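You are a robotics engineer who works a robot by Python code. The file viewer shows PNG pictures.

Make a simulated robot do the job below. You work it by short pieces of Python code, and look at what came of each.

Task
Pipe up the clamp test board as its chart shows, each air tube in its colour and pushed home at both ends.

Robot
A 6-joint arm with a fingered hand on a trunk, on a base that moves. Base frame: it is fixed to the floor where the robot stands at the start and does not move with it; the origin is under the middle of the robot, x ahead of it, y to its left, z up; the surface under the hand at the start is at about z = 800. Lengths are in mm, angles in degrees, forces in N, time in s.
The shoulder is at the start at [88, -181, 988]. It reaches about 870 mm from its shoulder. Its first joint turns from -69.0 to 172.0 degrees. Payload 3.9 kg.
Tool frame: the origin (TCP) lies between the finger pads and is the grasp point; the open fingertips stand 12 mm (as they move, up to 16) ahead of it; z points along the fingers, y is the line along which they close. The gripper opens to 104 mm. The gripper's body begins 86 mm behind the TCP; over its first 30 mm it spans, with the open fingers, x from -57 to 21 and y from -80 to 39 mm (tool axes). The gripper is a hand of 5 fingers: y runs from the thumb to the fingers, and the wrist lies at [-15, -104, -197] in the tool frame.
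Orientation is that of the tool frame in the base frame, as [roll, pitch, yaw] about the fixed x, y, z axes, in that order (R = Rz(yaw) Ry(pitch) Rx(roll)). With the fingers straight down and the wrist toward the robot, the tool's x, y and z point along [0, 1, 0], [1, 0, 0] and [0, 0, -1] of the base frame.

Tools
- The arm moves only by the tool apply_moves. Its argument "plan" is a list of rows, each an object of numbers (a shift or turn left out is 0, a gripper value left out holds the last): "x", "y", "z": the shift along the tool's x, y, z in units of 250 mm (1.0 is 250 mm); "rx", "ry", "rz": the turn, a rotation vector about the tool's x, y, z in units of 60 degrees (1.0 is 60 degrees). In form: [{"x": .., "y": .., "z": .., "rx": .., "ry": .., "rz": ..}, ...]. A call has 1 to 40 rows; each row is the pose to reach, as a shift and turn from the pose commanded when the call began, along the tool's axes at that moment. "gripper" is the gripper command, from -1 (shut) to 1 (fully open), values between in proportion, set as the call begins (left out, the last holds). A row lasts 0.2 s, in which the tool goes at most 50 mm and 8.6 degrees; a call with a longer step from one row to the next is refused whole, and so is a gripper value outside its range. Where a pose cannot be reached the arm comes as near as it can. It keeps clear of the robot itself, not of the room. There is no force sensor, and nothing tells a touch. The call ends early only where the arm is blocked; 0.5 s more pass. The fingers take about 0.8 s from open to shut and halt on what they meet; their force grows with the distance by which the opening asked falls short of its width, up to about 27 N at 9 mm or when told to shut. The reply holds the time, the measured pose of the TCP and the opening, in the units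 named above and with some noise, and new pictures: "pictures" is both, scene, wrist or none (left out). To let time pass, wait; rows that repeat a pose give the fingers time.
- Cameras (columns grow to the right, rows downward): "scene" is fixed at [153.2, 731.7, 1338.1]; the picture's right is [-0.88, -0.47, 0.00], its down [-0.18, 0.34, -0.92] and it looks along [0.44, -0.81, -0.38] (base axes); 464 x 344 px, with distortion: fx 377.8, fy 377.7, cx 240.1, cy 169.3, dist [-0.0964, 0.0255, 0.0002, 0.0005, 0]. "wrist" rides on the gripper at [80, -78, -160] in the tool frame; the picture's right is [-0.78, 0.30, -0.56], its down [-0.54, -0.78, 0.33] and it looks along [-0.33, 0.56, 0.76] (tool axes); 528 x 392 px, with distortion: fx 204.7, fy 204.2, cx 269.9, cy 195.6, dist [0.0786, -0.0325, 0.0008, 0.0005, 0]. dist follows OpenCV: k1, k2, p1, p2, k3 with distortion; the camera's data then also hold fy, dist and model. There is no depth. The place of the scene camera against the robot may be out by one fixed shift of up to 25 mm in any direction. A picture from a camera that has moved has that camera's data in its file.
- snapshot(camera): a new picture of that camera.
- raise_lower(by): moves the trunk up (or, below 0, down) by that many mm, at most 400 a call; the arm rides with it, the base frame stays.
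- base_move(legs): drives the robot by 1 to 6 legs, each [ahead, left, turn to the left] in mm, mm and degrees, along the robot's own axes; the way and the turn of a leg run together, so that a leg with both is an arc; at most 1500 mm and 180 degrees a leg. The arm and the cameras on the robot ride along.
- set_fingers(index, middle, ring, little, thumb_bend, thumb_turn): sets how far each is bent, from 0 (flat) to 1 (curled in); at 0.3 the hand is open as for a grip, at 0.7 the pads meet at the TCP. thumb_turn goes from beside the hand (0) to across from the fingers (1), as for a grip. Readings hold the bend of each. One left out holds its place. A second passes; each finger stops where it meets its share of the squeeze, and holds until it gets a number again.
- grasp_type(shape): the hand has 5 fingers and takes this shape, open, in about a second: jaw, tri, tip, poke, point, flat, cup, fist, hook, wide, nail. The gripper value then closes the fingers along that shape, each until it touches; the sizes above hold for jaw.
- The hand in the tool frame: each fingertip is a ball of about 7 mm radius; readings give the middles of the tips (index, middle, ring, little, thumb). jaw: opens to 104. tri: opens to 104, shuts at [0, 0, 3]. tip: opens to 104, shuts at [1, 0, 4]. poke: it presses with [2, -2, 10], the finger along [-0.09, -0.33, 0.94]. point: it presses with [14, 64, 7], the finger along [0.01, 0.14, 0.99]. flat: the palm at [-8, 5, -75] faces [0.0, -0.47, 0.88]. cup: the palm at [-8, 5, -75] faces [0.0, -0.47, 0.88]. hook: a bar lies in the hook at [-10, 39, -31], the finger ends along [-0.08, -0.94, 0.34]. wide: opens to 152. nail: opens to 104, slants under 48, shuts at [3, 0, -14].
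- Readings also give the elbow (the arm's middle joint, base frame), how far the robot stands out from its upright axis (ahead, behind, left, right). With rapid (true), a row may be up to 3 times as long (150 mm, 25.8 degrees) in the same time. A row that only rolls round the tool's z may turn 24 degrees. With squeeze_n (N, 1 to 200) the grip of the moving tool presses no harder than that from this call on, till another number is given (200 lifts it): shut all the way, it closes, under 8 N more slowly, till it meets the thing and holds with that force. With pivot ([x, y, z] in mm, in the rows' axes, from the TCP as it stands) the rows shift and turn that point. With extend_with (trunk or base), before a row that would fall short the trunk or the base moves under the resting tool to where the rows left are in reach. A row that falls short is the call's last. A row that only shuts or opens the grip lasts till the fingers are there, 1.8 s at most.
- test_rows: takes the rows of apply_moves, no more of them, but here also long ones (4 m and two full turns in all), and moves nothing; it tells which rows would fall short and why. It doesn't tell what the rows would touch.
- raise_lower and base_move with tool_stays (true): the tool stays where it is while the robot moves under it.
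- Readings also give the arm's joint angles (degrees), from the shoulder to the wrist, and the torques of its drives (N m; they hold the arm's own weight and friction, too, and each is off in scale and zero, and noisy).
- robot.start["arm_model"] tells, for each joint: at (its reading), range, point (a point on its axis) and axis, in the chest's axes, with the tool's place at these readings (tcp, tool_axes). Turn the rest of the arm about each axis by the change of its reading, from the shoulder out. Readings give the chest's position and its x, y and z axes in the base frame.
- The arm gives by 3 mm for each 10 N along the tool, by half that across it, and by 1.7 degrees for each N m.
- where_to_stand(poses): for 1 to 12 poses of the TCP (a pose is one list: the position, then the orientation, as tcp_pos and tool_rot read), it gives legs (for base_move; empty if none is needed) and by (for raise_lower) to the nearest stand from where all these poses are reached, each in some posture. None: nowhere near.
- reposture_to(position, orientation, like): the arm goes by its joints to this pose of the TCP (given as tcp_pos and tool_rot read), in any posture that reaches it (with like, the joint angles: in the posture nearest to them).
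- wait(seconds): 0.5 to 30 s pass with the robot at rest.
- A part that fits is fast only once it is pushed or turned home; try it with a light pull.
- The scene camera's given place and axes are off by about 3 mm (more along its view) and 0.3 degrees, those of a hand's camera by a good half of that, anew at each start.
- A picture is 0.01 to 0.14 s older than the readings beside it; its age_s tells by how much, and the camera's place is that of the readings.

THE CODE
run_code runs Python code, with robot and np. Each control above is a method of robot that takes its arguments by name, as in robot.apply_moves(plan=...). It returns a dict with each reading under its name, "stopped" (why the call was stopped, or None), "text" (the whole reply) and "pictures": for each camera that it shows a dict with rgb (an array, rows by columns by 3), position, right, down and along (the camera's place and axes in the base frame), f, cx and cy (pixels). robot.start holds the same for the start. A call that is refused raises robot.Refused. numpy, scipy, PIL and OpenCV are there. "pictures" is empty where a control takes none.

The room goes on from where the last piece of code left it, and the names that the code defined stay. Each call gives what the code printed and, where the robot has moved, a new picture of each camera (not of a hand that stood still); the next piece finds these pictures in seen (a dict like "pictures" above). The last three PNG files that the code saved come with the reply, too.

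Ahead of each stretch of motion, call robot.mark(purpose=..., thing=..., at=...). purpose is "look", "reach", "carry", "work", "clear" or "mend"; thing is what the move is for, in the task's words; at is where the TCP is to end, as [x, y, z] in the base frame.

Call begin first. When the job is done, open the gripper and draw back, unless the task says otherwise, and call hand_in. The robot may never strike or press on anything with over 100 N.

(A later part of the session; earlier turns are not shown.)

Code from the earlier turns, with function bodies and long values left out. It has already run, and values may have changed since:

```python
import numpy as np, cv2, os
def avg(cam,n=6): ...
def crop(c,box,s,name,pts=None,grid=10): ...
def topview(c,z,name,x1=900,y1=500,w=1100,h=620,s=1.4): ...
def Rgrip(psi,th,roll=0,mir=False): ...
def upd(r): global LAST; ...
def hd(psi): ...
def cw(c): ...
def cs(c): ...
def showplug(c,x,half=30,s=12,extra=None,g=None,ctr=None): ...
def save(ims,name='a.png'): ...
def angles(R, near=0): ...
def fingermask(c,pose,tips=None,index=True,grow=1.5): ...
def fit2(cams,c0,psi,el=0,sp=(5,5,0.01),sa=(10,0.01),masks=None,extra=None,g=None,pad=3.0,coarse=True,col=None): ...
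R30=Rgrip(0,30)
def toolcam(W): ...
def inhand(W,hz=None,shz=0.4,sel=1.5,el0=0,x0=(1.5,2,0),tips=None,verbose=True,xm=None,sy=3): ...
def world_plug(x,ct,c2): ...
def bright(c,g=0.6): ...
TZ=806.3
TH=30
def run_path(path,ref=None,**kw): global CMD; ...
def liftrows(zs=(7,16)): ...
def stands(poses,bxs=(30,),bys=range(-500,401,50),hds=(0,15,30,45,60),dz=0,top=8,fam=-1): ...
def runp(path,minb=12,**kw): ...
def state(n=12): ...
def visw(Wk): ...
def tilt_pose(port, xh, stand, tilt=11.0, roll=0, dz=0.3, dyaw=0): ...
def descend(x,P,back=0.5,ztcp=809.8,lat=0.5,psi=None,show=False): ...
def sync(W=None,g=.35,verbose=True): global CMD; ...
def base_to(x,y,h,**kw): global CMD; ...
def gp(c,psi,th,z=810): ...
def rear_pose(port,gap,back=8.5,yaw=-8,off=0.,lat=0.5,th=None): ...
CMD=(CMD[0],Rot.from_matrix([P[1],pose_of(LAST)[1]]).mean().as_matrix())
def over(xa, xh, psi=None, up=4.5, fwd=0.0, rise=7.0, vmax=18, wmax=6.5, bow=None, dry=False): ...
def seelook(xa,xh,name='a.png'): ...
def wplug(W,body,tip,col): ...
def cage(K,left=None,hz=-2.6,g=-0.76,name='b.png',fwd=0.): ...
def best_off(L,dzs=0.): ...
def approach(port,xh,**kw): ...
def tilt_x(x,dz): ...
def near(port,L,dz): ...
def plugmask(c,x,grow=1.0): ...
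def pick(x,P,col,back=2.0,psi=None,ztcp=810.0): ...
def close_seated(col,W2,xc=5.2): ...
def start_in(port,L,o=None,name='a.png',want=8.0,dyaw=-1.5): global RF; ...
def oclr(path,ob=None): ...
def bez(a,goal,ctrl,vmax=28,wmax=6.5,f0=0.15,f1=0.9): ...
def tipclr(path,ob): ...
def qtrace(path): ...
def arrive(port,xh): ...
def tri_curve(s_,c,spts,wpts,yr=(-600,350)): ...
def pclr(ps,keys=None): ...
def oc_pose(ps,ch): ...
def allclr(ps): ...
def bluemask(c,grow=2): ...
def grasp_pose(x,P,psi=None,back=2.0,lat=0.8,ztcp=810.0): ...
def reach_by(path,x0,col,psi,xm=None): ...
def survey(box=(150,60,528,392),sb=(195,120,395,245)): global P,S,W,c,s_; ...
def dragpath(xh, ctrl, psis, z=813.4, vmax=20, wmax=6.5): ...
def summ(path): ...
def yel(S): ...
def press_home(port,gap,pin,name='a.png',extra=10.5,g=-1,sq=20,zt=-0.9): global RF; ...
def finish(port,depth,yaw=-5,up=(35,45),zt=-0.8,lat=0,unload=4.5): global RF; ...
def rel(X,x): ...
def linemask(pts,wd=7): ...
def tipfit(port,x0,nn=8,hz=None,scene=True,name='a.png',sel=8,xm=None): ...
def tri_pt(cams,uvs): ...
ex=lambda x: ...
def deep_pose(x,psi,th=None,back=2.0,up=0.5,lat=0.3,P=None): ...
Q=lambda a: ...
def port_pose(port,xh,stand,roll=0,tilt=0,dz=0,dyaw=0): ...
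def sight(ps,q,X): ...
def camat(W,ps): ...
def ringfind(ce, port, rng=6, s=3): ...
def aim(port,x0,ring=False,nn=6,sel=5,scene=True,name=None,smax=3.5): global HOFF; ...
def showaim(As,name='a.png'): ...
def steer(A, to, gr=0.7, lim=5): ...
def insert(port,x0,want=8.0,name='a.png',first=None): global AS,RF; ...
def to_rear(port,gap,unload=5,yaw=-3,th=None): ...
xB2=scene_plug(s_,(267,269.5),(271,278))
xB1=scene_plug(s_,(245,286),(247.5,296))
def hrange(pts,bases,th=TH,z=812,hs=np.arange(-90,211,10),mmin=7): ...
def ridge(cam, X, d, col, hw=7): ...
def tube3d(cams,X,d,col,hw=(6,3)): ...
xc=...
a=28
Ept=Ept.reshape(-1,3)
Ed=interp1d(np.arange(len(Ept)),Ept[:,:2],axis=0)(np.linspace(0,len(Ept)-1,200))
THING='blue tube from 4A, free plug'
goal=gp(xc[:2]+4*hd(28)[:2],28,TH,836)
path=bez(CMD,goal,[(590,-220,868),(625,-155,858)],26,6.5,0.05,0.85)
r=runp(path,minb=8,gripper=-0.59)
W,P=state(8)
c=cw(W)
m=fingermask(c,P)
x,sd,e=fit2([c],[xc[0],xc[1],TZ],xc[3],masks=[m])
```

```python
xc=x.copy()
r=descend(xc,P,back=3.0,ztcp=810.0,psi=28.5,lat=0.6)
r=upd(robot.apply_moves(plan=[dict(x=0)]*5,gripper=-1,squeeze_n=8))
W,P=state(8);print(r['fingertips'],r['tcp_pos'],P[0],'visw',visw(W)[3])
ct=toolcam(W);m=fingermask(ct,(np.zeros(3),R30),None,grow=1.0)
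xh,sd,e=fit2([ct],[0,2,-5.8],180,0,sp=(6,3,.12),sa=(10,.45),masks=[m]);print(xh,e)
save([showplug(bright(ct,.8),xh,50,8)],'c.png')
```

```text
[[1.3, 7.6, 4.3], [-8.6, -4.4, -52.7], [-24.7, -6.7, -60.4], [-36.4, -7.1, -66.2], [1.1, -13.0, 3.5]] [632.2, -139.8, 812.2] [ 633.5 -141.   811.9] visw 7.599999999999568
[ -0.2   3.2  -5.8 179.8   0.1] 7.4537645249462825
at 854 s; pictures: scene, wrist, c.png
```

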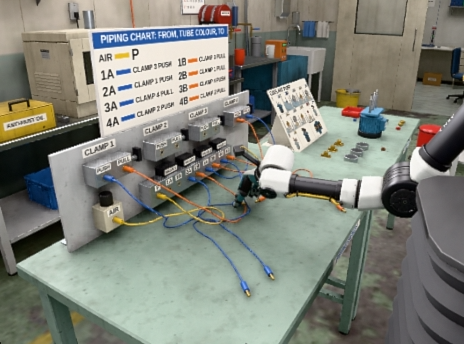

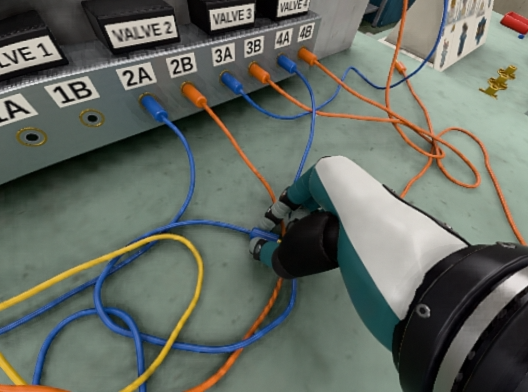

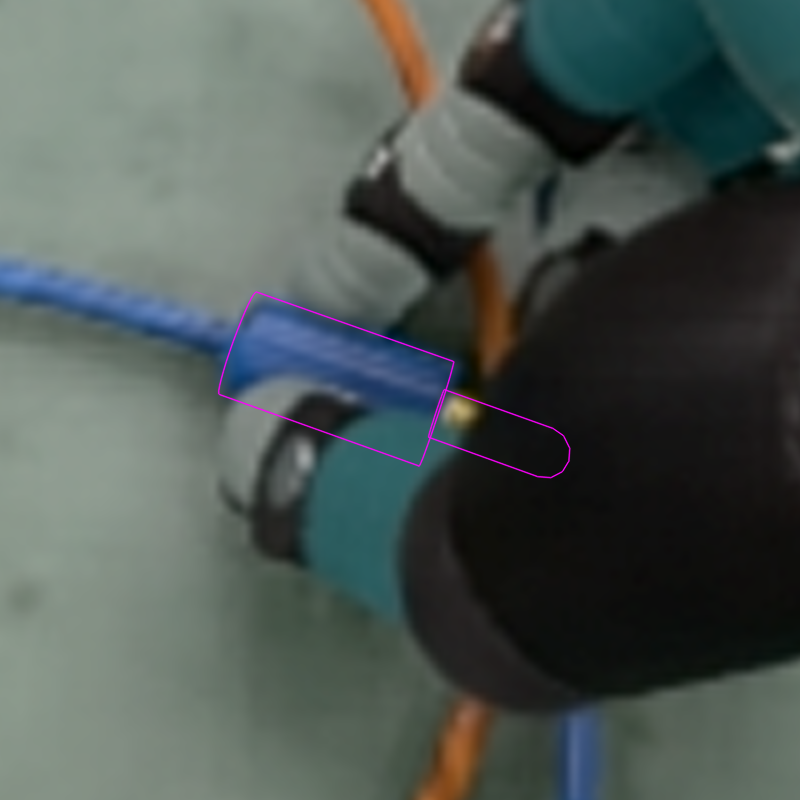

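```python
p0,R0=CMD
pre=[(p0+f*15*hd(28.5)+[0,0,z],R0) for f,z in ((.1,3.2),(.55,3.6),(1,5),(1.1,11),(.95,17))]
Rg=Rgrip(-36,TH);pg=np.array([503,-74,0.])-Rg@R30.T@xh[:3];pg[2]=812.5
path=pre+bez(pre[-1],(pg,Rg),[(615,-150,832),(560,-125,836),(520,-88,826)],16,5.5,0.05,0.95)
qtrace(path);print(summ(path))
```

```text
[ 634. -140.  813.] [29. 28.  0.] [ 21.  10.   0.  68. -22. -54.  88.] [ 0. 33. 82.  1.]
[ 640. -137.  814.] [29. 28.  0.] [ 22.   9.   0.  66. -22. -53.  89.] [ 0. 32. 81.  2.]
[ 646. -134.  815.] [29. 28.  0.] [ 24.   9.   0.  65. -23. -53.  89.] [ 0. 32. 80.  2.]
[ 647. -133.  821.] [29. 28.  0.] [ 24.   9.   0.  65. -23. -54.  88.] [ 0. 32. 82.  1.]
[ 645. -134.  827.] [29. 28.  0.] [ 23.   9.   0.  67. -22. -55.  87.] [ 0. 32. 84.  2.]
[ 638. -137.  828.] [28. 28.  0.] [ 22.  10.   0.  70. -21. -56.  87.] [ 0. 33. 85.  3.]
[ 622. -139.  830.] [24. 28. -0.] [ 20.   9.   0.  73. -25. -60.  92.] [ 0. 32. 88.  4.]
[ 609. -137.  831.] [19. 28.  0.] [ 18.   7.   0.  75. -29. -64.  97.] [ 0. 30. 90.  5.]
[ 598. -134.  831.] [14. 28.  0.] [ 18.   5.   0.  76. -33. -67. 102.] [ 0. 28. 92.  5.]
[ 588. -130.  831.] [ 8. 28.  0.] [ 18.   3.   0.  76. -37. -71. 107.] [ 0. 26. 94.  5.]
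[ 579. -126.  831.] [ 3. 28.  0.] [ 18.   2.   0.  75. -40. -74. 111.] [ 0. 25. 96.  5.]
[ 570. -122.  831.] [-2. 28. -0.] [ 19.   0.   0.  74. -43. -78. 116.] [ 0. 23. 97.  5.]
[ 562. -117.  830.] [-7. 28. -0.] [ 19.  -2.   0.  73. -46. -81. 121.] [ 0. 21. 98.  5.]
[ 553. -112.  829.] [-13.  28.   0.] [ 20.  -3.   0.  71. -48. -85. 125.] [ 0. 20. 99.  5.]
[ 545. -107.  828.] [-18.  28.  -0.] [ 21.  -4.   0.  69. -49. -88. 130.] [ 0. 19. 98.  5.]
[ 536. -101.  826.] [-23.  28.  -0.] [ 22.  -6.   0.  68. -50. -92. 135.] [ 0. 17. 97.  5.]
[526. -94. 824.] [-28.  28.   0.] [ 23.  -7.   0.  65. -51. -95. 140.] [ 0. 16. 94.  5.]
[514. -86. 820.] [-34.  28.   0.] [ 24.  -8.   0.  64. -51. -98. 145.] [ 0. 15. 92.  5.]
[506. -80. 815.] [-36.  28.  -0.] [  24.   -9.    0.   63.  -51. -100.  147.] [ 0. 14. 91.  3.]
[501. -77. 812.] [-36.  28.  -0.] [  23.   -9.    0.   63.  -52. -100.  148.] [ 0. 14. 91.  1.]
rows 20 ikerr 0.0 margin 14 sv 80 dq 5 board 126 table 16 q end [  23.   -9.    0.   63.  -52. -100.  148.]
obst -1.0 pin 20
True
at 854 s; pictures: none, as the robot has not moved
```

```python
robot.mark(purpose='carry',thing=THING+', out from among the tubes',at=pg.round(0).tolist())
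r=runp(path,minb=8)
W,P=state(8);print('visw',visw(W)[3]);survey(box=(0,100,400,392),sb=(150,150,330,290))
```

```text
rows 20 ikerr 0.0 margin 14 sv 80 dq 5 board 126 table 16 q end [  23.   -9.    0.   63.  -52. -100.  148.]
t 859.0 tcp [503.4, -75.6, 813.7] rot [-179.8, -28.0, -36.4] open 5.6 stopped None
  q [22.9, -9.7, 0.0, 63.8, -52.0, -100.2, 147.9] base [-11.0, 132.8, 10.3] trunk [-384.0, 73.0]
  bend [0.67, 0.98, 1.0, 1.0, 0.66, 1.0] tips [[0.6, 9.0, 5.2], [-9.1, -3.4, -54.7], [-24.3, -4.6, -61.1], [-35.9, -7.7, -67.5], [-0.5, -13.1, 2.5]]
visw 6.999999999999602
[502.  -75.4 812. ] [-11.0, 132.8, 10.3]
at 859 s; pictures: scene, wrist, a.png, b.png, c.png
```

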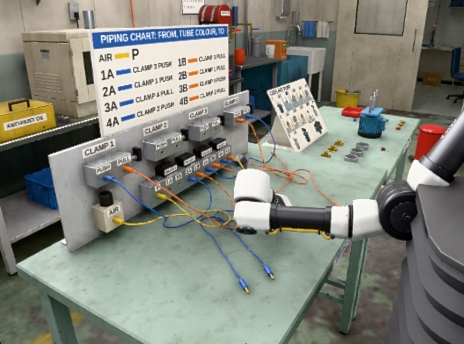

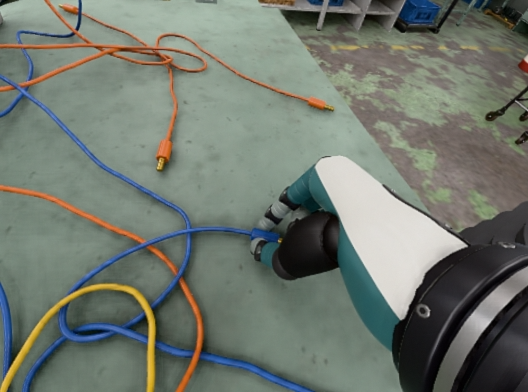

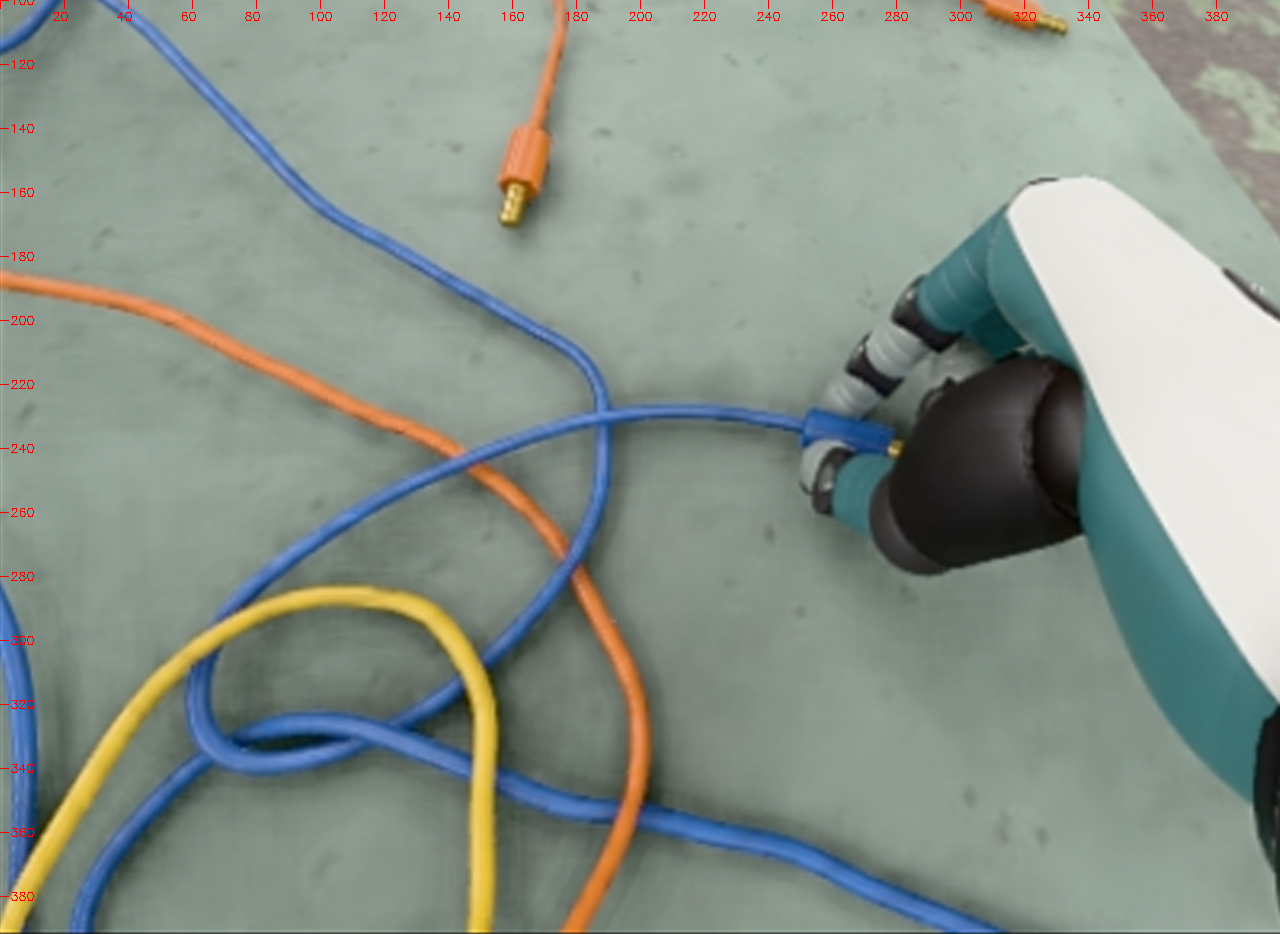

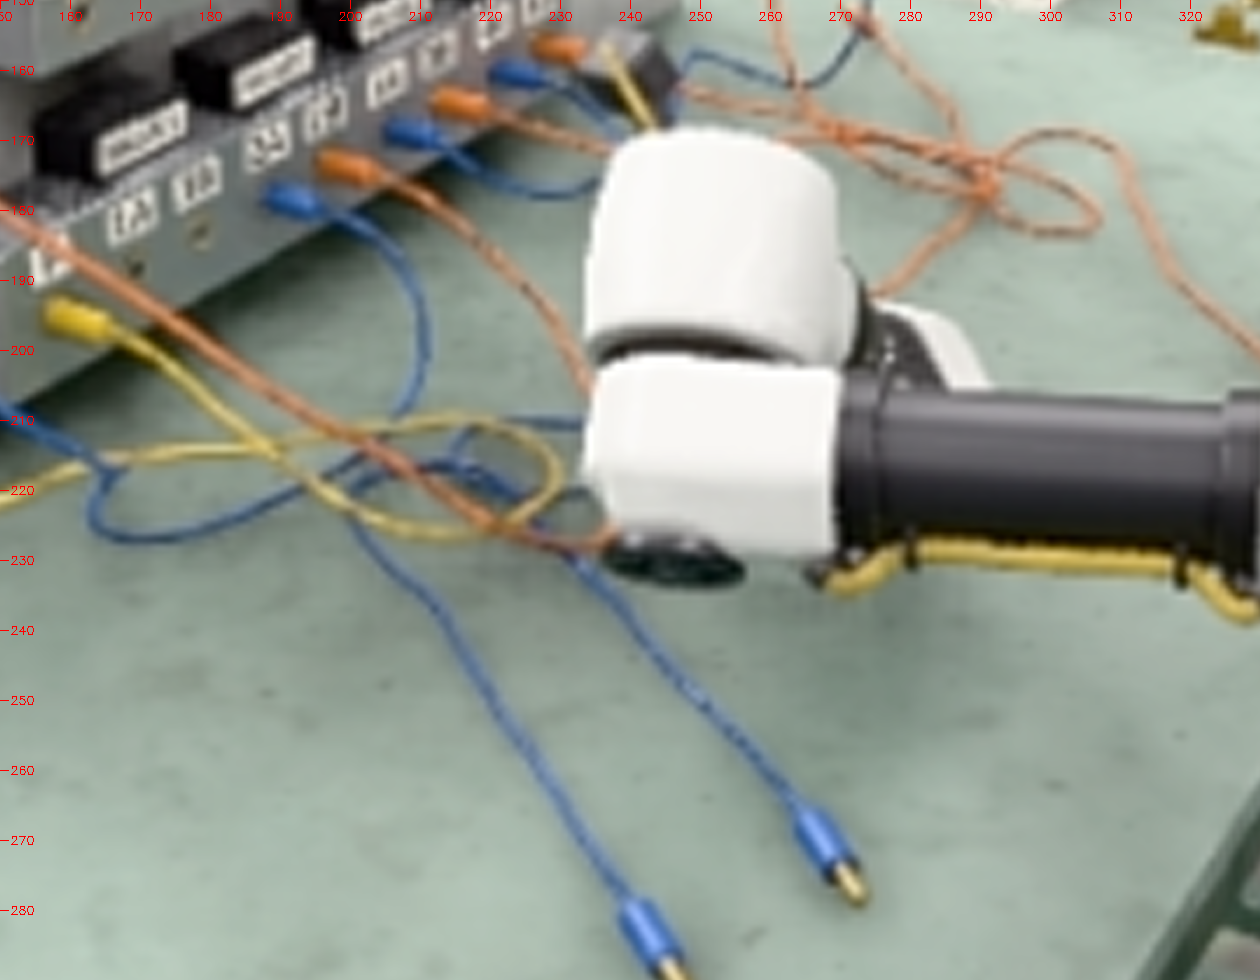

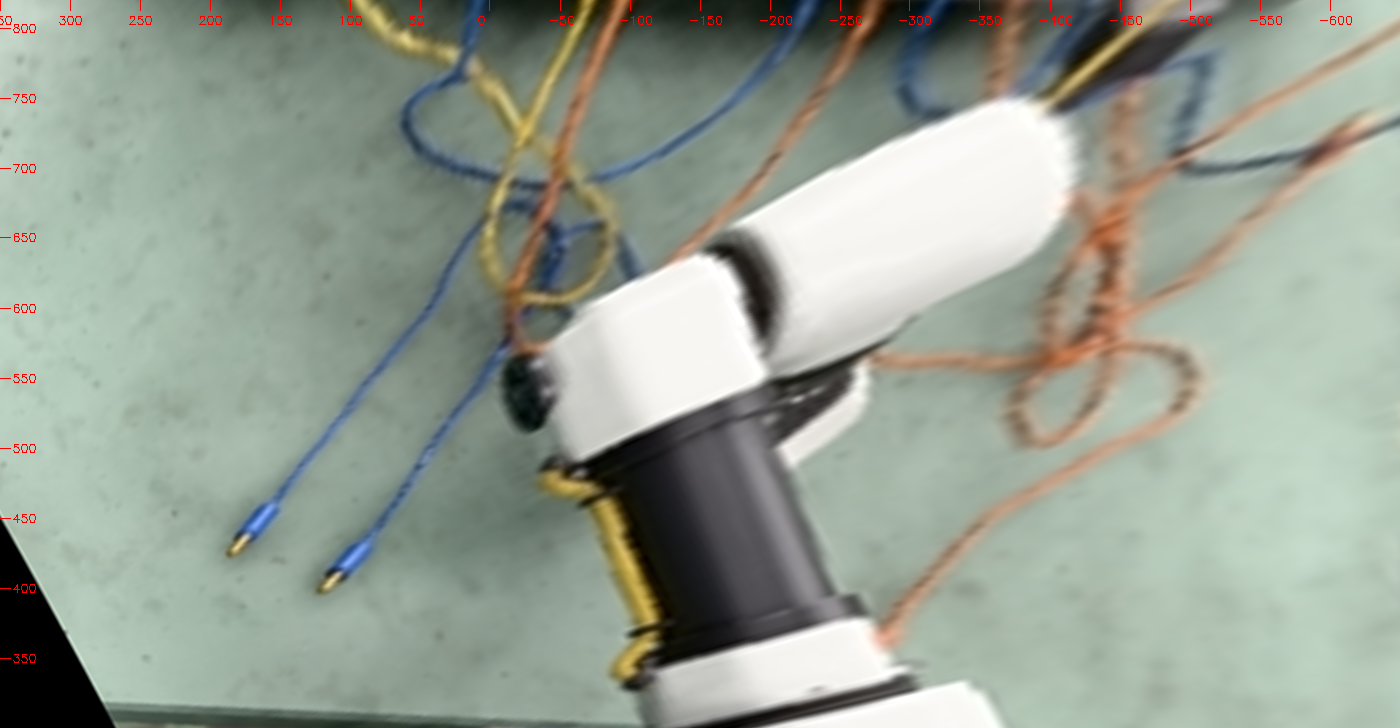

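```python
W,P=state(10)
xH1=wplug(W,(164,150),(160,170),'o')
xH2=wplug(W,(315,103),(333,109),'o')
xcn,dn=world_plug(xh,toolcam(W),cw(W));print(xcn,np.degrees(np.arctan2(dn[1],dn[0])))
p0,R0=CMD
pre=[(p0+[0,0,z],R0) for z in (0,0.5,5,14)]
goal=gp(xH1,xH1[3],TH,836)
path=pre+bez(pre[-1],goal,[(505,-95,868),(560,-200,872)],24,7.5,0.08,0.95)
qtrace(path);print(summ(path))
```

```text
plug [ 580.5 -202.3   75.4] sd [0.1 0.1 0.2] e 7.6 colour o 
plug [ 355.3 -262.5  138.8] sd [0.2 0.2 0.8] e 7.2 colour o 
[503.8 -72.7 806.2] 143.53855486392425
[501. -77. 812.] [-36.  28.  -0.] [  23.   -9.    0.   63.  -52. -100.  148.] [ 0. 14. 91.  1.]
[501. -77. 813.] [-36.  28.  -0.] [  23.   -9.    0.   63.  -52. -100.  148.] [ 0. 14. 91.  0.]
[501. -77. 818.] [-36.  28.  -0.] [  23.   -9.    0.   64.  -52. -100.  147.] [ 0. 14. 92.  1.]
[501. -77. 826.] [-36.  28.  -0.] [  23.   -9.    0.   66.  -52. -101.  146.] [ 0. 14. 94.  2.]
[503. -83. 837.] [-36.  28.  -0.] [  23.   -9.    0.   67.  -52. -102.  144.] [ 0. 13. 96.  2.]
[508. -95. 846.] [-29.  28.  -0.] [ 21.  -8.   0.  73. -52. -99. 136.] [  0.  15. 103.   8.]
[ 512. -104.  851.] [-22.  28.   0.] [ 18.  -6.   0.  78. -51. -95. 129.] [  0.  17. 107.   7.]
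[ 516. -112.  854.] [-15.  28.  -0.] [ 15.  -5.   0.  82. -49. -91. 122.] [  0.  18. 107.   7.]
[ 520. -119.  856.] [-8. 28. -0.] [ 13.  -3.   0.  86. -46. -87. 116.] [  0.  20. 105.   6.]
[ 524. -126.  858.] [-1. 28. -0.] [ 11.  -0.   0.  90. -42. -83. 110.] [  0.  23. 102.   6.]
[ 527. -133.  859.] [ 6. 28.  0.] [  9.   2.   0.  93. -37. -79. 104.] [ 0. 25. 99.  6.]
[ 531. -140.  860.] [13. 28.  0.] [  7.   6.   0.  95. -31. -76.  98.] [ 0. 29. 97.  6.]
[ 535. -146.  860.] [20. 28.  0.] [  5.   9.   0.  98. -25. -72.  93.] [ 0. 32. 95.  7.]
[ 539. -153.  861.] [27. 28. -0.] [  4.  14.   0.  99. -17. -69.  87.] [ 0. 37. 95.  7.]
[ 543. -159.  860.] [34. 28.  0.] [  3.  18.   0. 100.  -9. -65.  82.] [ 0. 41. 95.  8.]
[ 547. -166.  860.] [42. 28. -0.] [  2.  23.   0.  99.  -1. -61.  76.] [ 0. 45. 94.  8.]
[ 551. -173.  859.] [49. 28. -0.] [  2.  27.   0.  99.   8. -57.  69.] [ 0. 45. 93.  9.]
[ 556. -180.  857.] [56. 28.  0.] [  2.  31.   0.  97.  17. -54.  61.] [ 0. 47. 88. 10.]
[ 562. -188.  855.] [63. 28. -0.] [  3.  34.   0.  94.  28. -51.  51.] [ 0. 50. 80. 10.]
[ 568. -196.  850.] [70. 28.  0.] [  6.  37.   0.  89.  39. -49.  39.] [ 0. 55. 73. 13.]
[ 575. -202.  844.] [75. 28. -0.] [  9.  38.   0.  84.  48. -49.  27.] [ 0. 60. 68. 11.]
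[ 580. -205.  836.] [75. 28. -0.] [ 11.  37.   0.  81.  48. -49.  25.] [ 0. 60. 67.  3.]
rows 22 ikerr 0.0 margin 13 sv 67 dq 13 board 164 table 16 q end [ 11.  37.   0.  81.  48. -49.  25.]
obst 35.0 pin 36
True
at 859 s; pictures: none, as the robot has not moved
```

```python
robot.mark(purpose='clear',thing=THING,at=pre[-1][0].round(0).tolist())
r=run_path(pre[:3],gripper=-0.52);print(r['fingertips'][0],r['fingertips'][4])
THING='orange tube for 1B, first plug'
x,W,P=reach_by(path[3:],xH1,'o',xH1[3])
crop(bright(cw(W),.8),(0,100,330,392),4,'a.png',None,20)
```

```text
[-0.2, 19.2, 4.1] [-0.4, -20.1, 2.7]
rows 19 ikerr 0.0 margin 13 sv 67 dq 13 board 164 table 30 q end [ 11.  37.   0.  81.  48. -49.  25.]
t 865.0 tcp [578.7, -204.9, 836.4] rot [-179.9, -28.3, 75.1] open 26.0 stopped None
  q [9.3, 37.5, 0.0, 83.2, 47.6, -48.8, 26.7] base [-11.0, 132.8, 10.3] trunk [-384.0, 73.0]
  bend [0.6, 0.93, 0.95, 0.97, 0.6, 1.0] tips [[-0.2, 19.2, 4.1], [-8.0, -4.0, -47.2], [-25.9, -6.9, -56.5], [-36.8, -8.5, -62.0], [-0.4, -20.1, 2.7]]
plug [ 580.9 -204.4  806.3   75.1    0. ] e 6.6
measured - commanded [-0.5 -0.4  0.2]
at 865 s; pictures: scene, wrist, b.png, a.png
```

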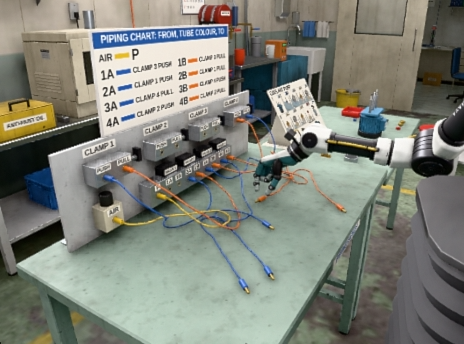

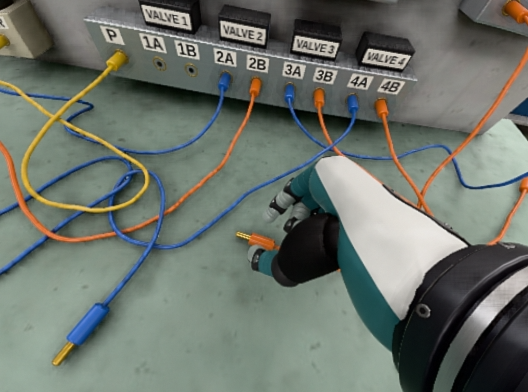

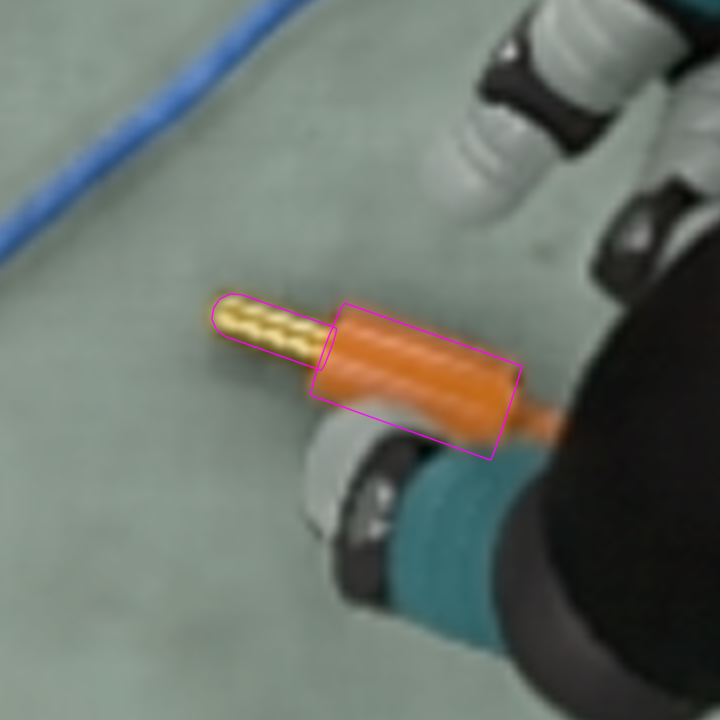

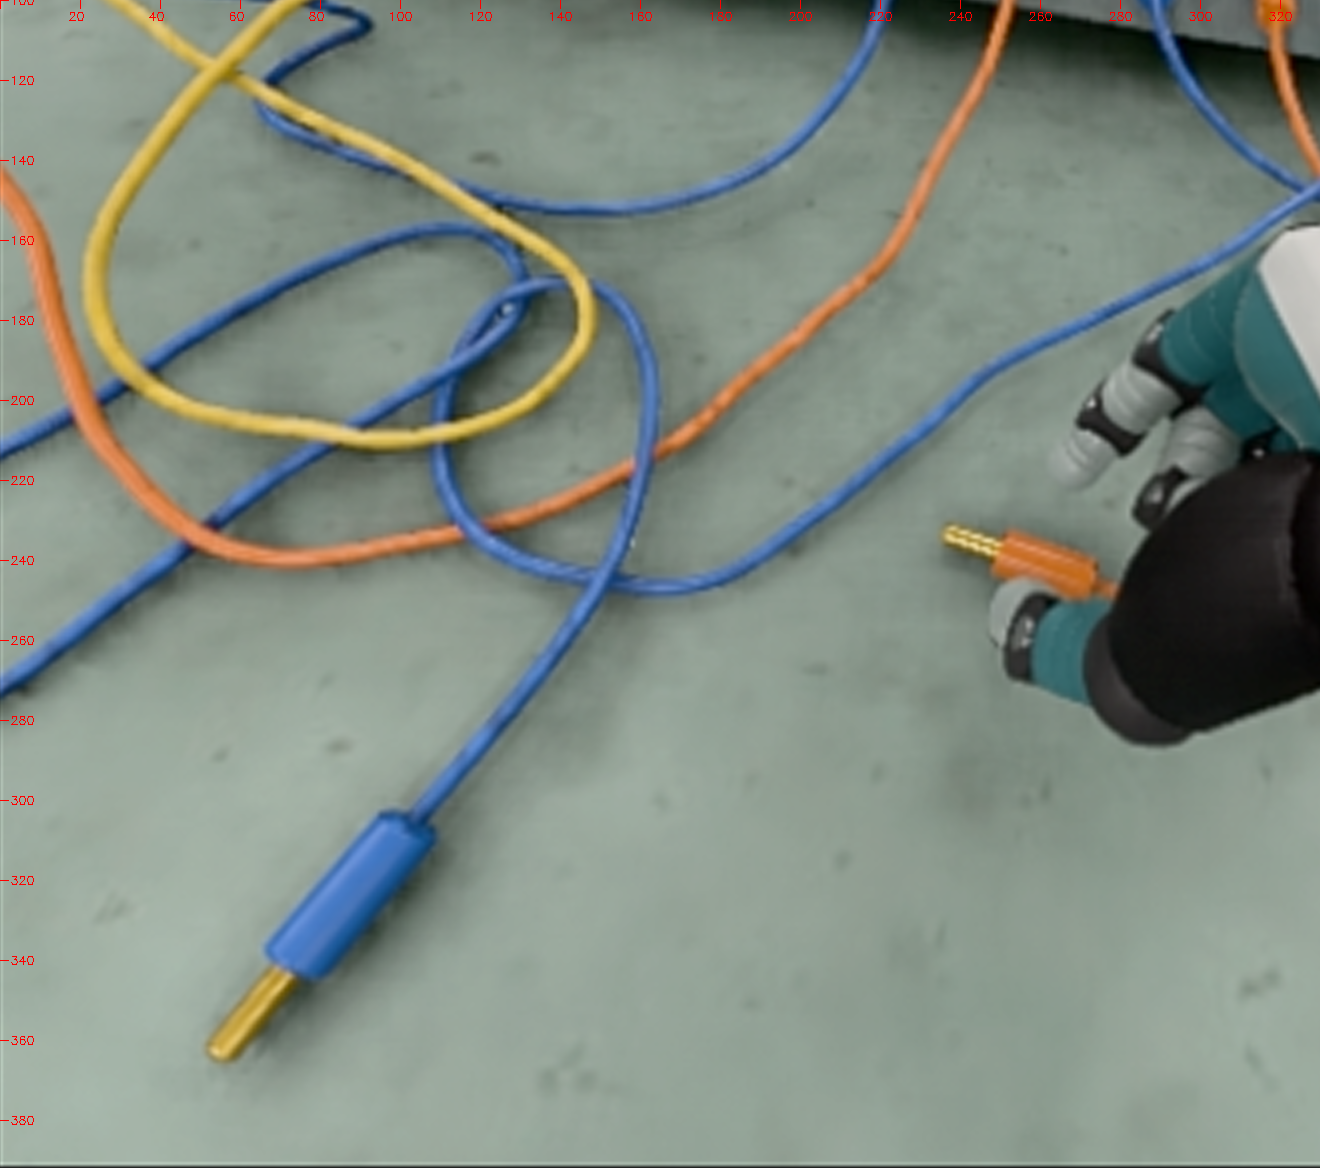

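```python
xa=wplug(W,(88,323),(56,362),'b');xC1=xa.copy()
xh,W,P=pick(x,P,'o',back=2.0)
pth=over(xa,xh,psi=xa[3]-24,rise=2.5,vmax=14,dry=True);qtrace(pth[::2])
```

```text
plug [504.5 -75.1 157.7] sd [0.  0.  0.1] e 7.3 colour b 
in hand [ 4.5  1.9 -5.5  0.3 -0. ] tip [33.4  2.1 -5.5] e 7.4
visw 6.7 z 811.6 811.8135352164703 [0.6, 10.0, 4.2] [1.9, -12.4, 2.1]
rows 17 ikerr 0.0 margin 32 sv 63 dq 6 board 164 table 16 q end [ 22.  29.   0.  75.  70. -83. -31.]
[ 580. -209.  812.] [75. 28. -0.] [ 12.  35.   0.  76.  49. -46.  21.] [ 0. 58. 63.  2.]
[ 580. -209.  819.] [75. 28. -0.] [ 11.  36.   0.  78.  49. -47.  22.] [ 0. 59. 64.  1.]
[ 577. -203.  825.] [78. 28. -0.] [ 11.  36.   0.  79.  51. -48.  20.] [ 0. 59. 65.  2.]
[ 565. -180.  829.] [88. 28. -0.] [ 11.  37.   0.  80.  59. -53.   9.] [ 0. 60. 67. 11.]
[ 553. -158.  831.] [98. 28.  0.] [ 13.  37.   0.  80.  65. -58.  -1.] [ 0. 57. 70. 10.]
[ 541. -135.  832.] [108.  28.   0.] [ 15.  36.   0.  79.  69. -65. -11.] [ 0. 50. 72.  9.]
[ 528. -113.  831.] [118.  28.  -0.] [ 18.  34.   0.  78.  71. -72. -19.] [ 0. 43. 73.  8.]
[516. -90. 830.] [128.  28.   0.] [ 21.  31.   0.  76.  71. -79. -27.] [ 0. 36. 73.  8.]
[509. -77. 829.] [133.  28.  -0.] [ 22.  29.   0.  75.  70. -83. -31.] [ 0. 32. 73.  4.]
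at 868 s; pictures: scene, wrist, c.png
```

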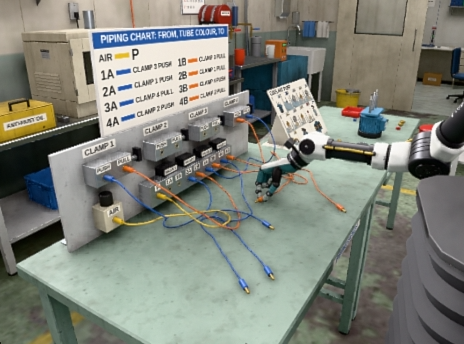

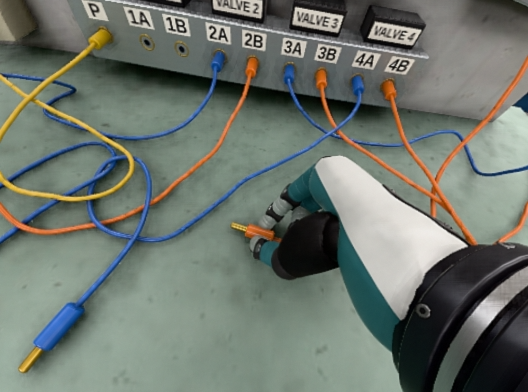

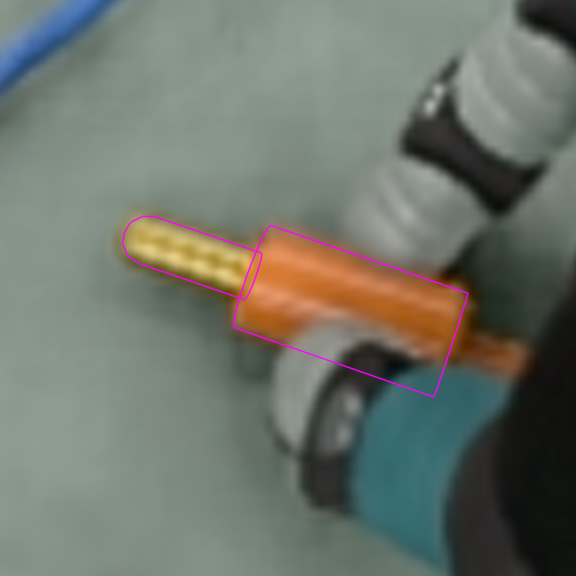

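```python
robot.mark(purpose='carry',thing=THING+', onto a rest for a deeper grip',at=pth[-1][0].round(0).tolist())
r=over(xa,xh,psi=xa[3]-24,rise=2.5,vmax=14)
K=seelook(xa,xh)
```

```text
rows 17 ikerr 0.0 margin 32 sv 63 dq 6 board 164 table 16 q end [ 22.  29.   0.  75.  70. -83. -31.]
t 872.1 tcp [511.3, -76.3, 829.2] rot [179.6, -28.1, 133.2] open 11.0 stopped None
  q [21.4, 29.3, 0.0, 76.1, 70.4, -82.9, -29.7] base [-11.0, 132.8, 10.3] trunk [-384.0, 73.0]
  bend [0.67, 0.98, 1.0, 1.0, 0.65, 1.0] tips [[0.8, 10.2, 4.7], [-8.1, -2.9, -55.1], [-25.1, -5.1, -63.6], [-36.4, -6.1, -67.5], [0.6, -12.4, 1.6]]
visw 7.3 anvil [505.4 -74.8 158.1] sd [0.1 0.2] held [507.4 -73.6 822.7] 133.5 | ahead -1.4 left -1.9 z 829.2 828.1787386346629 829.0397896804017
at 872 s; pictures: scene, wrist, a.png
```

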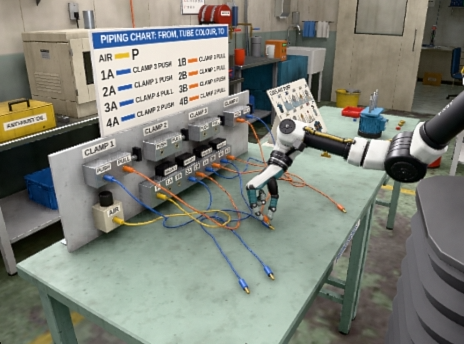

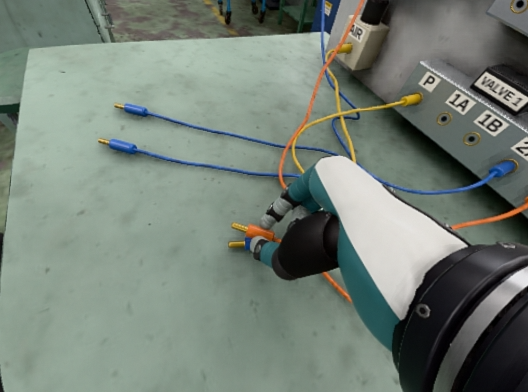

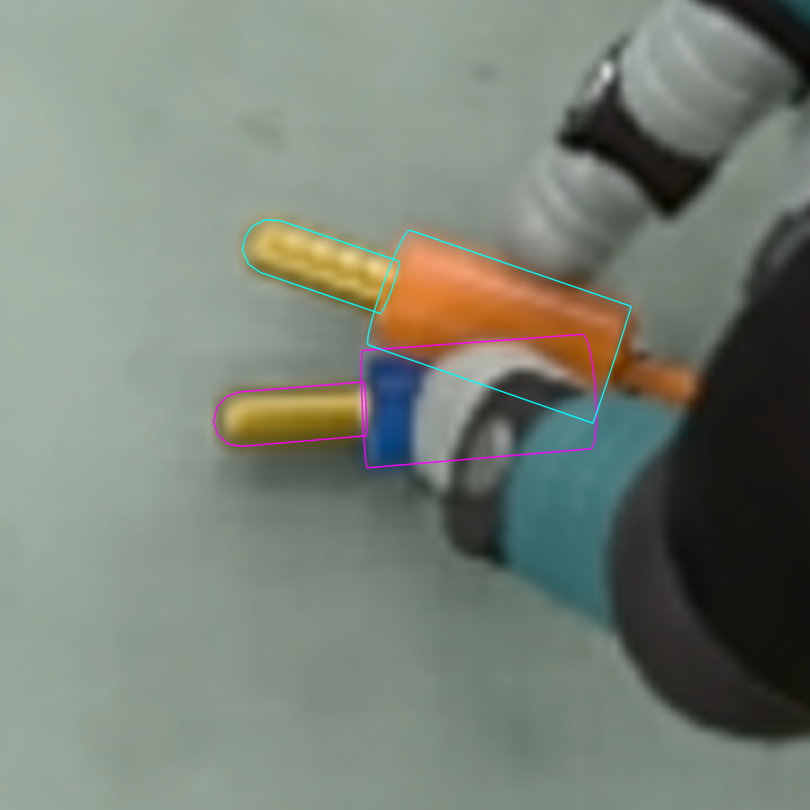

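```python
z2,W2=cage(K,hz=-2.6)
```

```text
contact z 825.8 (expected 824.5) -> hz -2.9 [0.9, 11.7, 4.4] [1.7, -13.1, 3.6] visw 10.3
at 875 s; pictures: scene, wrist, b.png
```

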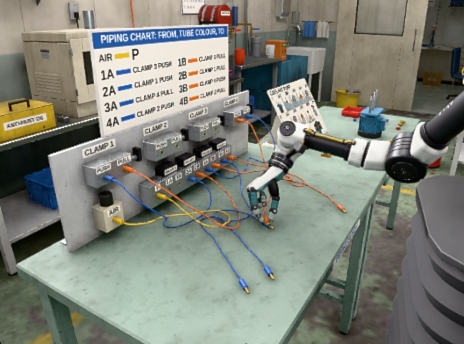

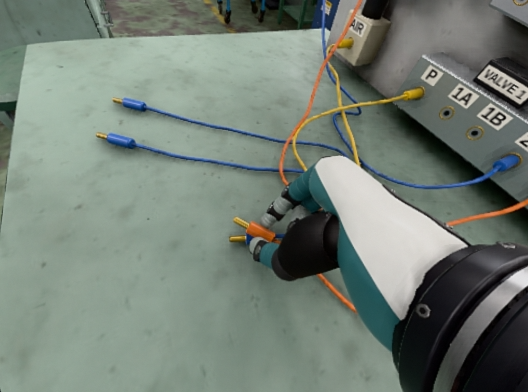

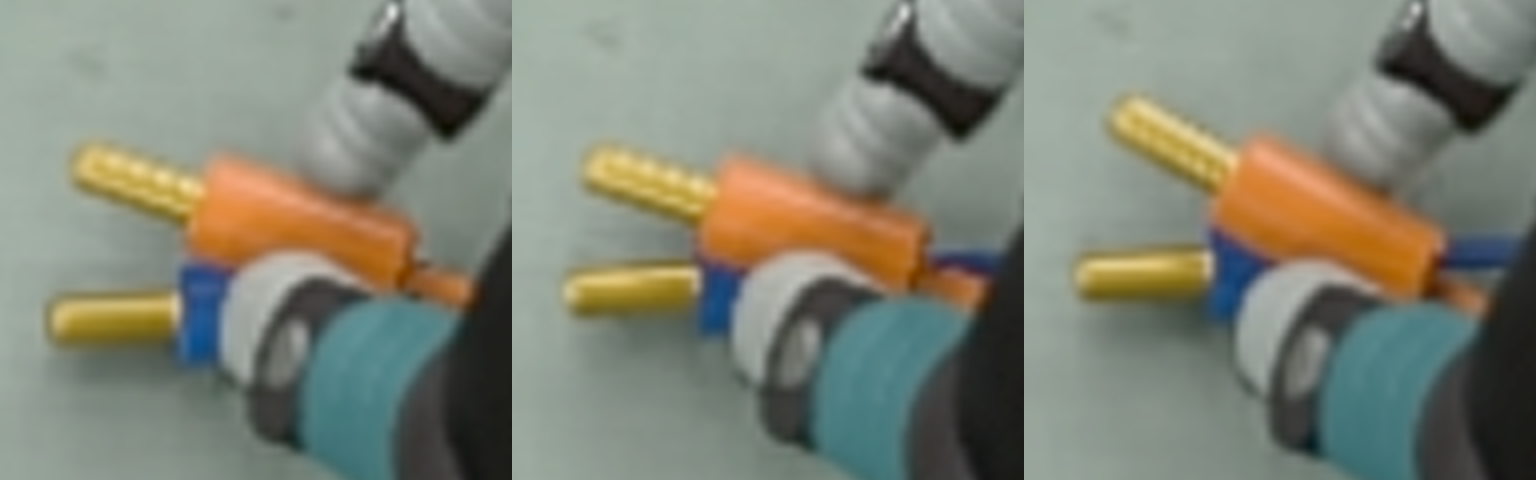

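```python
xh=close_seated('o',W2);print(xh)
```

```text
in hand [ 3.1  2.  -2.6 -5.7  0.1] tip [31.9 -0.9 -2.6] e 10.9
hz -2.6 [1.1, 9.7, 2.5] [-0.5, -12.1, 1.2] visw 8.3
[ 3.1  2.  -2.6 -4.   0.1]
at 876 s; pictures: scene, wrist, b.png
```

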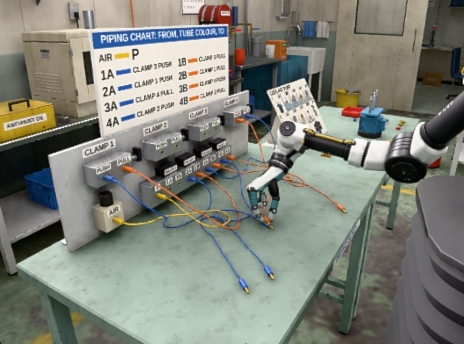

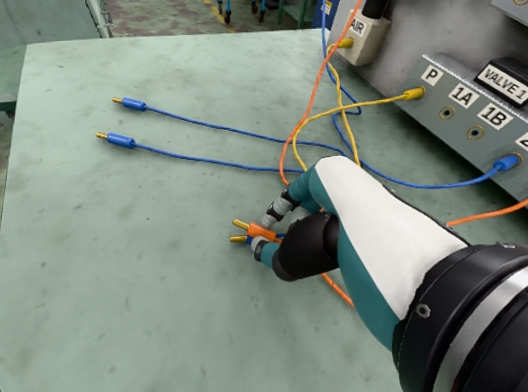

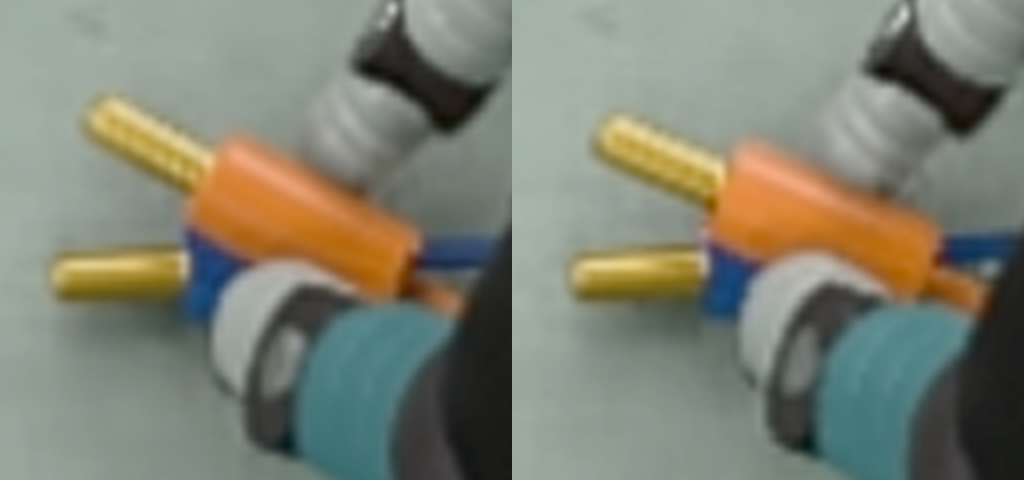

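```python
xh0=np.array([4.5,2,-2.6,0,0])
poses=[tilt_pose('1B',xh,20,tilt=0),tilt_pose('1B',xh,-14,tilt=0),rear_pose('1B',0),tilt_pose('1A',xh0,-14,tilt=0),gp(xB1,134,TH),gp(xB2,125,TH,822),gp(xC1,155,TH),tilt_pose('C2PUSH',xh0,-10,tilt=0,roll=20)]
cand,s=stands(poses,bxs=(-11,10,25),bys=range(100,301,33),hds=(10,15,20,25,30,36),top=12)
for b in [(-11,133,10),(25,166,36),(25,166,25),(25,199,25)]:
    print(b,s[cand.index(b)].round(0))
```

```text
(25, 166, 30) [38. 28. 24. 23. 28. 20. 20. 21.] q7 [122. 122. 132. 128.   2.  19. -52. 120.]
(25, 133, 30) [36. 28. 23. 20. 30. 20. 23. 20.] q7 [123. 124. 134. 130.   0.  16. -47. 121.]
(25, 199, 30) [39. 28. 24. 24. 28. 19. 17. 22.] q7 [121. 121. 131. 126.   2.  23. -58. 120.]
(10, 100, 36) [34. 27. 21. 17. 31. 20. 20. 19.] q7 [126. 127. 137. 133.   6.  23. -47. 125.]
(10, 133, 36) [35. 28. 23. 21. 29. 20. 17. 19.] q7 [126. 125. 135. 131.   7.  28. -53. 125.]
(25, 100, 36) [31. 33. 29. 26. 28. 19. 18. 16.] q7 [127. 126. 136. 132.   6.  23. -48. 126.]
(25, 100, 30) [36. 26. 20. 16. 31. 21. 26. 20.] q7 [124. 126. 136. 133.  -2.  13. -41. 122.]
(25, 133, 36) [32. 34. 30. 29. 27. 19. 15. 17.] q7 [126. 125. 135. 130.   8.  28. -55. 127.]
(10, 166, 36) [36. 27. 23. 23. 28. 18. 15. 20.] q7 [126. 124. 134. 129.   9.  34. -59. 125.]
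(25, 232, 25) [37. 19. 15. 15. 30. 19. 16. 26.] q7 [118. 119. 130. 126.  -3.  12. -60. 115.]
(25, 199, 25) [38. 21. 16. 14. 30. 22. 20. 25.] q7 [119. 121. 131. 128.  -3.  12. -55. 116.]
(25, 166, 36) [34. 34. 30. 30. 25. 18. 13. 18.] q7 [127. 125. 134. 129.  10.  36. -61. 127.]
(-11, 133, 10) [-99. -99. -99. -99.  15.  25.  13. -99.]
(25, 166, 36) [34. 34. 30. 30. 25. 18. 13. 18.]
(25, 166, 25) [38. 21. 15. 12. 31. 22. 24. 24.]
(25, 199, 25) [38. 21. 16. 14. 30. 22. 20. 25.]
at 876 s; pictures: none, as the robot has not moved
```

```python
goal=tilt_pose('1B',xh,20,tilt=0);print(goal[0],angles(goal[1],0))
mid=(np.array([625,-108,884.]),Rgrip(22,TH))
pre=liftrows((2.5,7,14))
path=pre+bez(pre[-1],mid,[(520,-90,868),(575,-125,884)],22,7,0.03,1.0)
print(summ(path));qtrace(path[::3])
stands([mid],bxs=(-11,7,25),bys=(133,150,166),hds=(10,20,30),top=27);
```

```text
[748.2 -86.7 858.2] [ 1.4 27.9  0. ]
rows 21 ikerr 0.0 margin 27 sv 72 dq 8 board 154 table 28 q end [ 22.   4.   0.  80. -28. -70.  89.]
obst 37.0 pin 65
True
[508. -80. 824.] [133.  28.  -0.] [ 22.  29.   0.  74.  70. -83. -31.] [ 0. 32. 72.  1.]
[512. -83. 843.] [131.  28.  -0.] [ 21.  31.   0.  78.  71. -83. -27.] [ 0. 32. 75.  5.]
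[531. -94. 861.] [111.  28.   0.] [ 13.  34.   0.  90.  65. -69.  -4.] [ 0. 46. 82. 23.]
[ 548. -103.  870.] [91. 28. -0.] [  8.  32.   0.  97.  48. -61.  21.] [ 0. 47. 83. 25.]
[ 566. -108.  876.] [70. 28.  0.] [  8.  25.   0. 100.  24. -60.  44.] [ 0. 44. 90. 24.]
[ 586. -112.  881.] [50. 28.  0.] [ 11.  16.   0.  96.   0. -64.  63.] [ 0. 39. 97. 24.]
[ 611. -111.  884.] [30. 28. -0.] [ 18.   7.   0.  87. -21. -68.  81.] [ 0. 30. 97. 22.]
(-11, 166, 20) [40.] q7 [99.]
(-11, 150, 20) [40.] q7 [99.]
(-11, 133, 20) [39.] q7 [98.]
(7, 166, 20) [39.] q7 [100.]
(7, 150, 20) [38.] q7 [99.]
(7, 133, 20) [38.] q7 [98.]
(25, 166, 20) [38.] q7 [101.]
(25, 150, 20) [37.] q7 [100.]
(25, 133, 20) [36.] q7 [99.]
(-11, 150, 30) [36.] q7 [116.]
(-11, 166, 30) [36.] q7 [118.]
(-11, 133, 30) [35.] q7 [114.]
(7, 150, 30) [35.] q7 [119.]
(7, 133, 30) [34.] q7 [116.]
(25, 133, 30) [32.] q7 [118.]
(25, 166, 10) [32.] q7 [88.]
(7, 166, 10) [32.] q7 [88.]
(-11, 166, 10) [32.] q7 [89.]
(7, 166, 30) [31.] q7 [121.]
(25, 150, 30) [31.] q7 [121.]
(-11, 150, 10) [30.] q7 [89.]
(7, 150, 10) [30.] q7 [88.]
(25, 150, 10) [30.] q7 [88.]
(-11, 133, 10) [27.] q7 [89.]
(7, 133, 10) [27.] q7 [89.]
(25, 133, 10) [27.] q7 [88.]
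(25, 166, 30) [27.] q7 [125.]
at 876 s; pictures: none, as the robot has not moved
```

```python
robot.mark(purpose='carry',thing=THING+' to port 1B',at=goal[0].round(0).tolist())
r=run_path(path[:3]);r=runp(path[3:],minb=8,gripper=-1,squeeze_n=9)
W,P=state(8);x2,ct,m=inhand(W,hz=xh[2],x0=(xh[0],xh[1],xh[3]),sel=5);print('visw',visw(W)[3]);save([showplug(bright(ct,.8),x2,36,8)],'c.png')
```

```text
rows 18 ikerr 0.0 margin 27 sv 75 dq 8 board 154 table 47 q end [ 22.   4.   0.  80. -28. -70.  89.]
t 881.0 tcp [626.2, -107.9, 884.7] rot [179.9, -27.9, 21.5] open 10.6 stopped None
  q [22.4, 4.3, 0.0, 80.6, -28.9, -70.5, 89.7] base [-11.0, 132.8, 10.3] trunk [-384.0, 73.0]
  bend [0.67, 1.0, 1.0, 1.0, 0.66, 1.0] tips [[1.4, 11.4, 3.6], [-8.0, -2.4, -59.3], [-24.6, -3.5, -65.3], [-36.4, -5.3, -69.6], [1.6, -10.9, 1.6]]
in hand [ 4.1  1.8 -2.7 -7.8  2. ] tip [32.7 -2.1 -1.7] e 7.4
visw 7.999999999999545
at 881 s; pictures: scene, wrist, c.png
```

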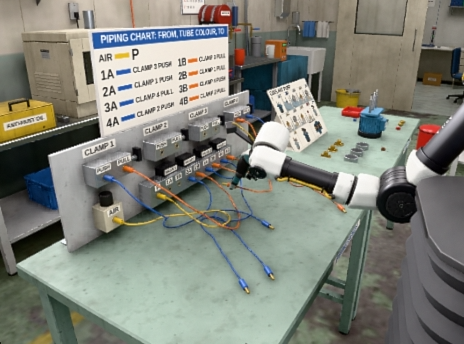

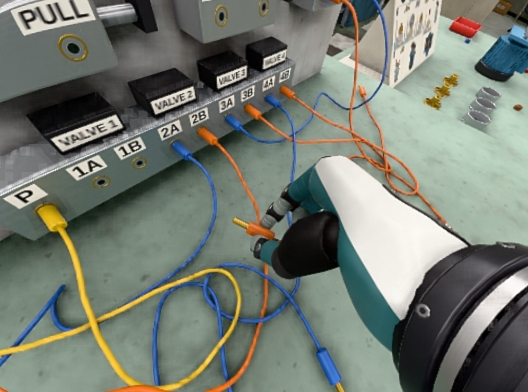

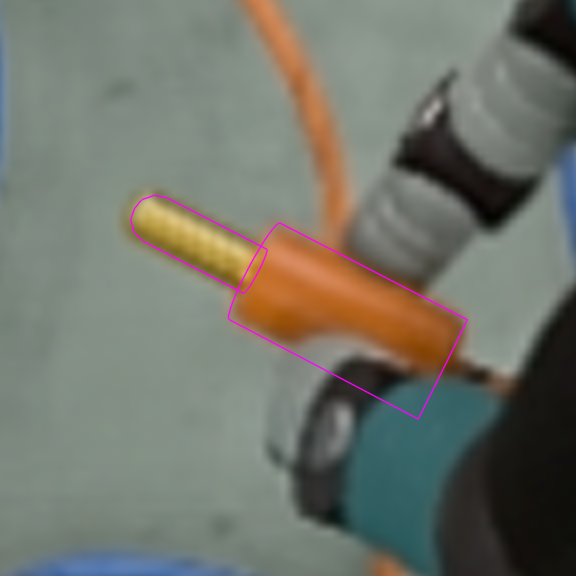

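```python
r=base_to(25,166,30,tool_stays=True)
W,P=state(10);sync(W);S=avg('scene',25);s_=cs(S)
x2,ct,m=inhand(W,hz=xh[2],x0=(xh[0],xh[1],xh[3]),sel=25);print('visw',visw(W)[3])
X,d=world_plug(x2,toolcam(W),cw(W));xw=np.r_[X,np.degrees(np.arctan2(d[1],d[0])),np.degrees(np.arcsin(d[2]))];print(xw)
save([showplug(bright(ct,.8),x2,36,8),showplug(bright(s_,.8),xw,18,16)],'c.png')
```

```text
base [25.1, 165.1, 30.1] t 884.5 measured - commanded [ 1.8 -0.5 -0.2] rot err 0.48
measured - commanded [ 2.1 -0.4 -0. ]
in hand [ 3.5  2.2 -2.7 -4.2  2.6] tip [32.3  0.1 -1.4] e 7.0
visw 7.799999999999557
[ 629.9 -104.9  881.5   17.7    2.7]
at 885 s; pictures: scene, wrist, c.png
```

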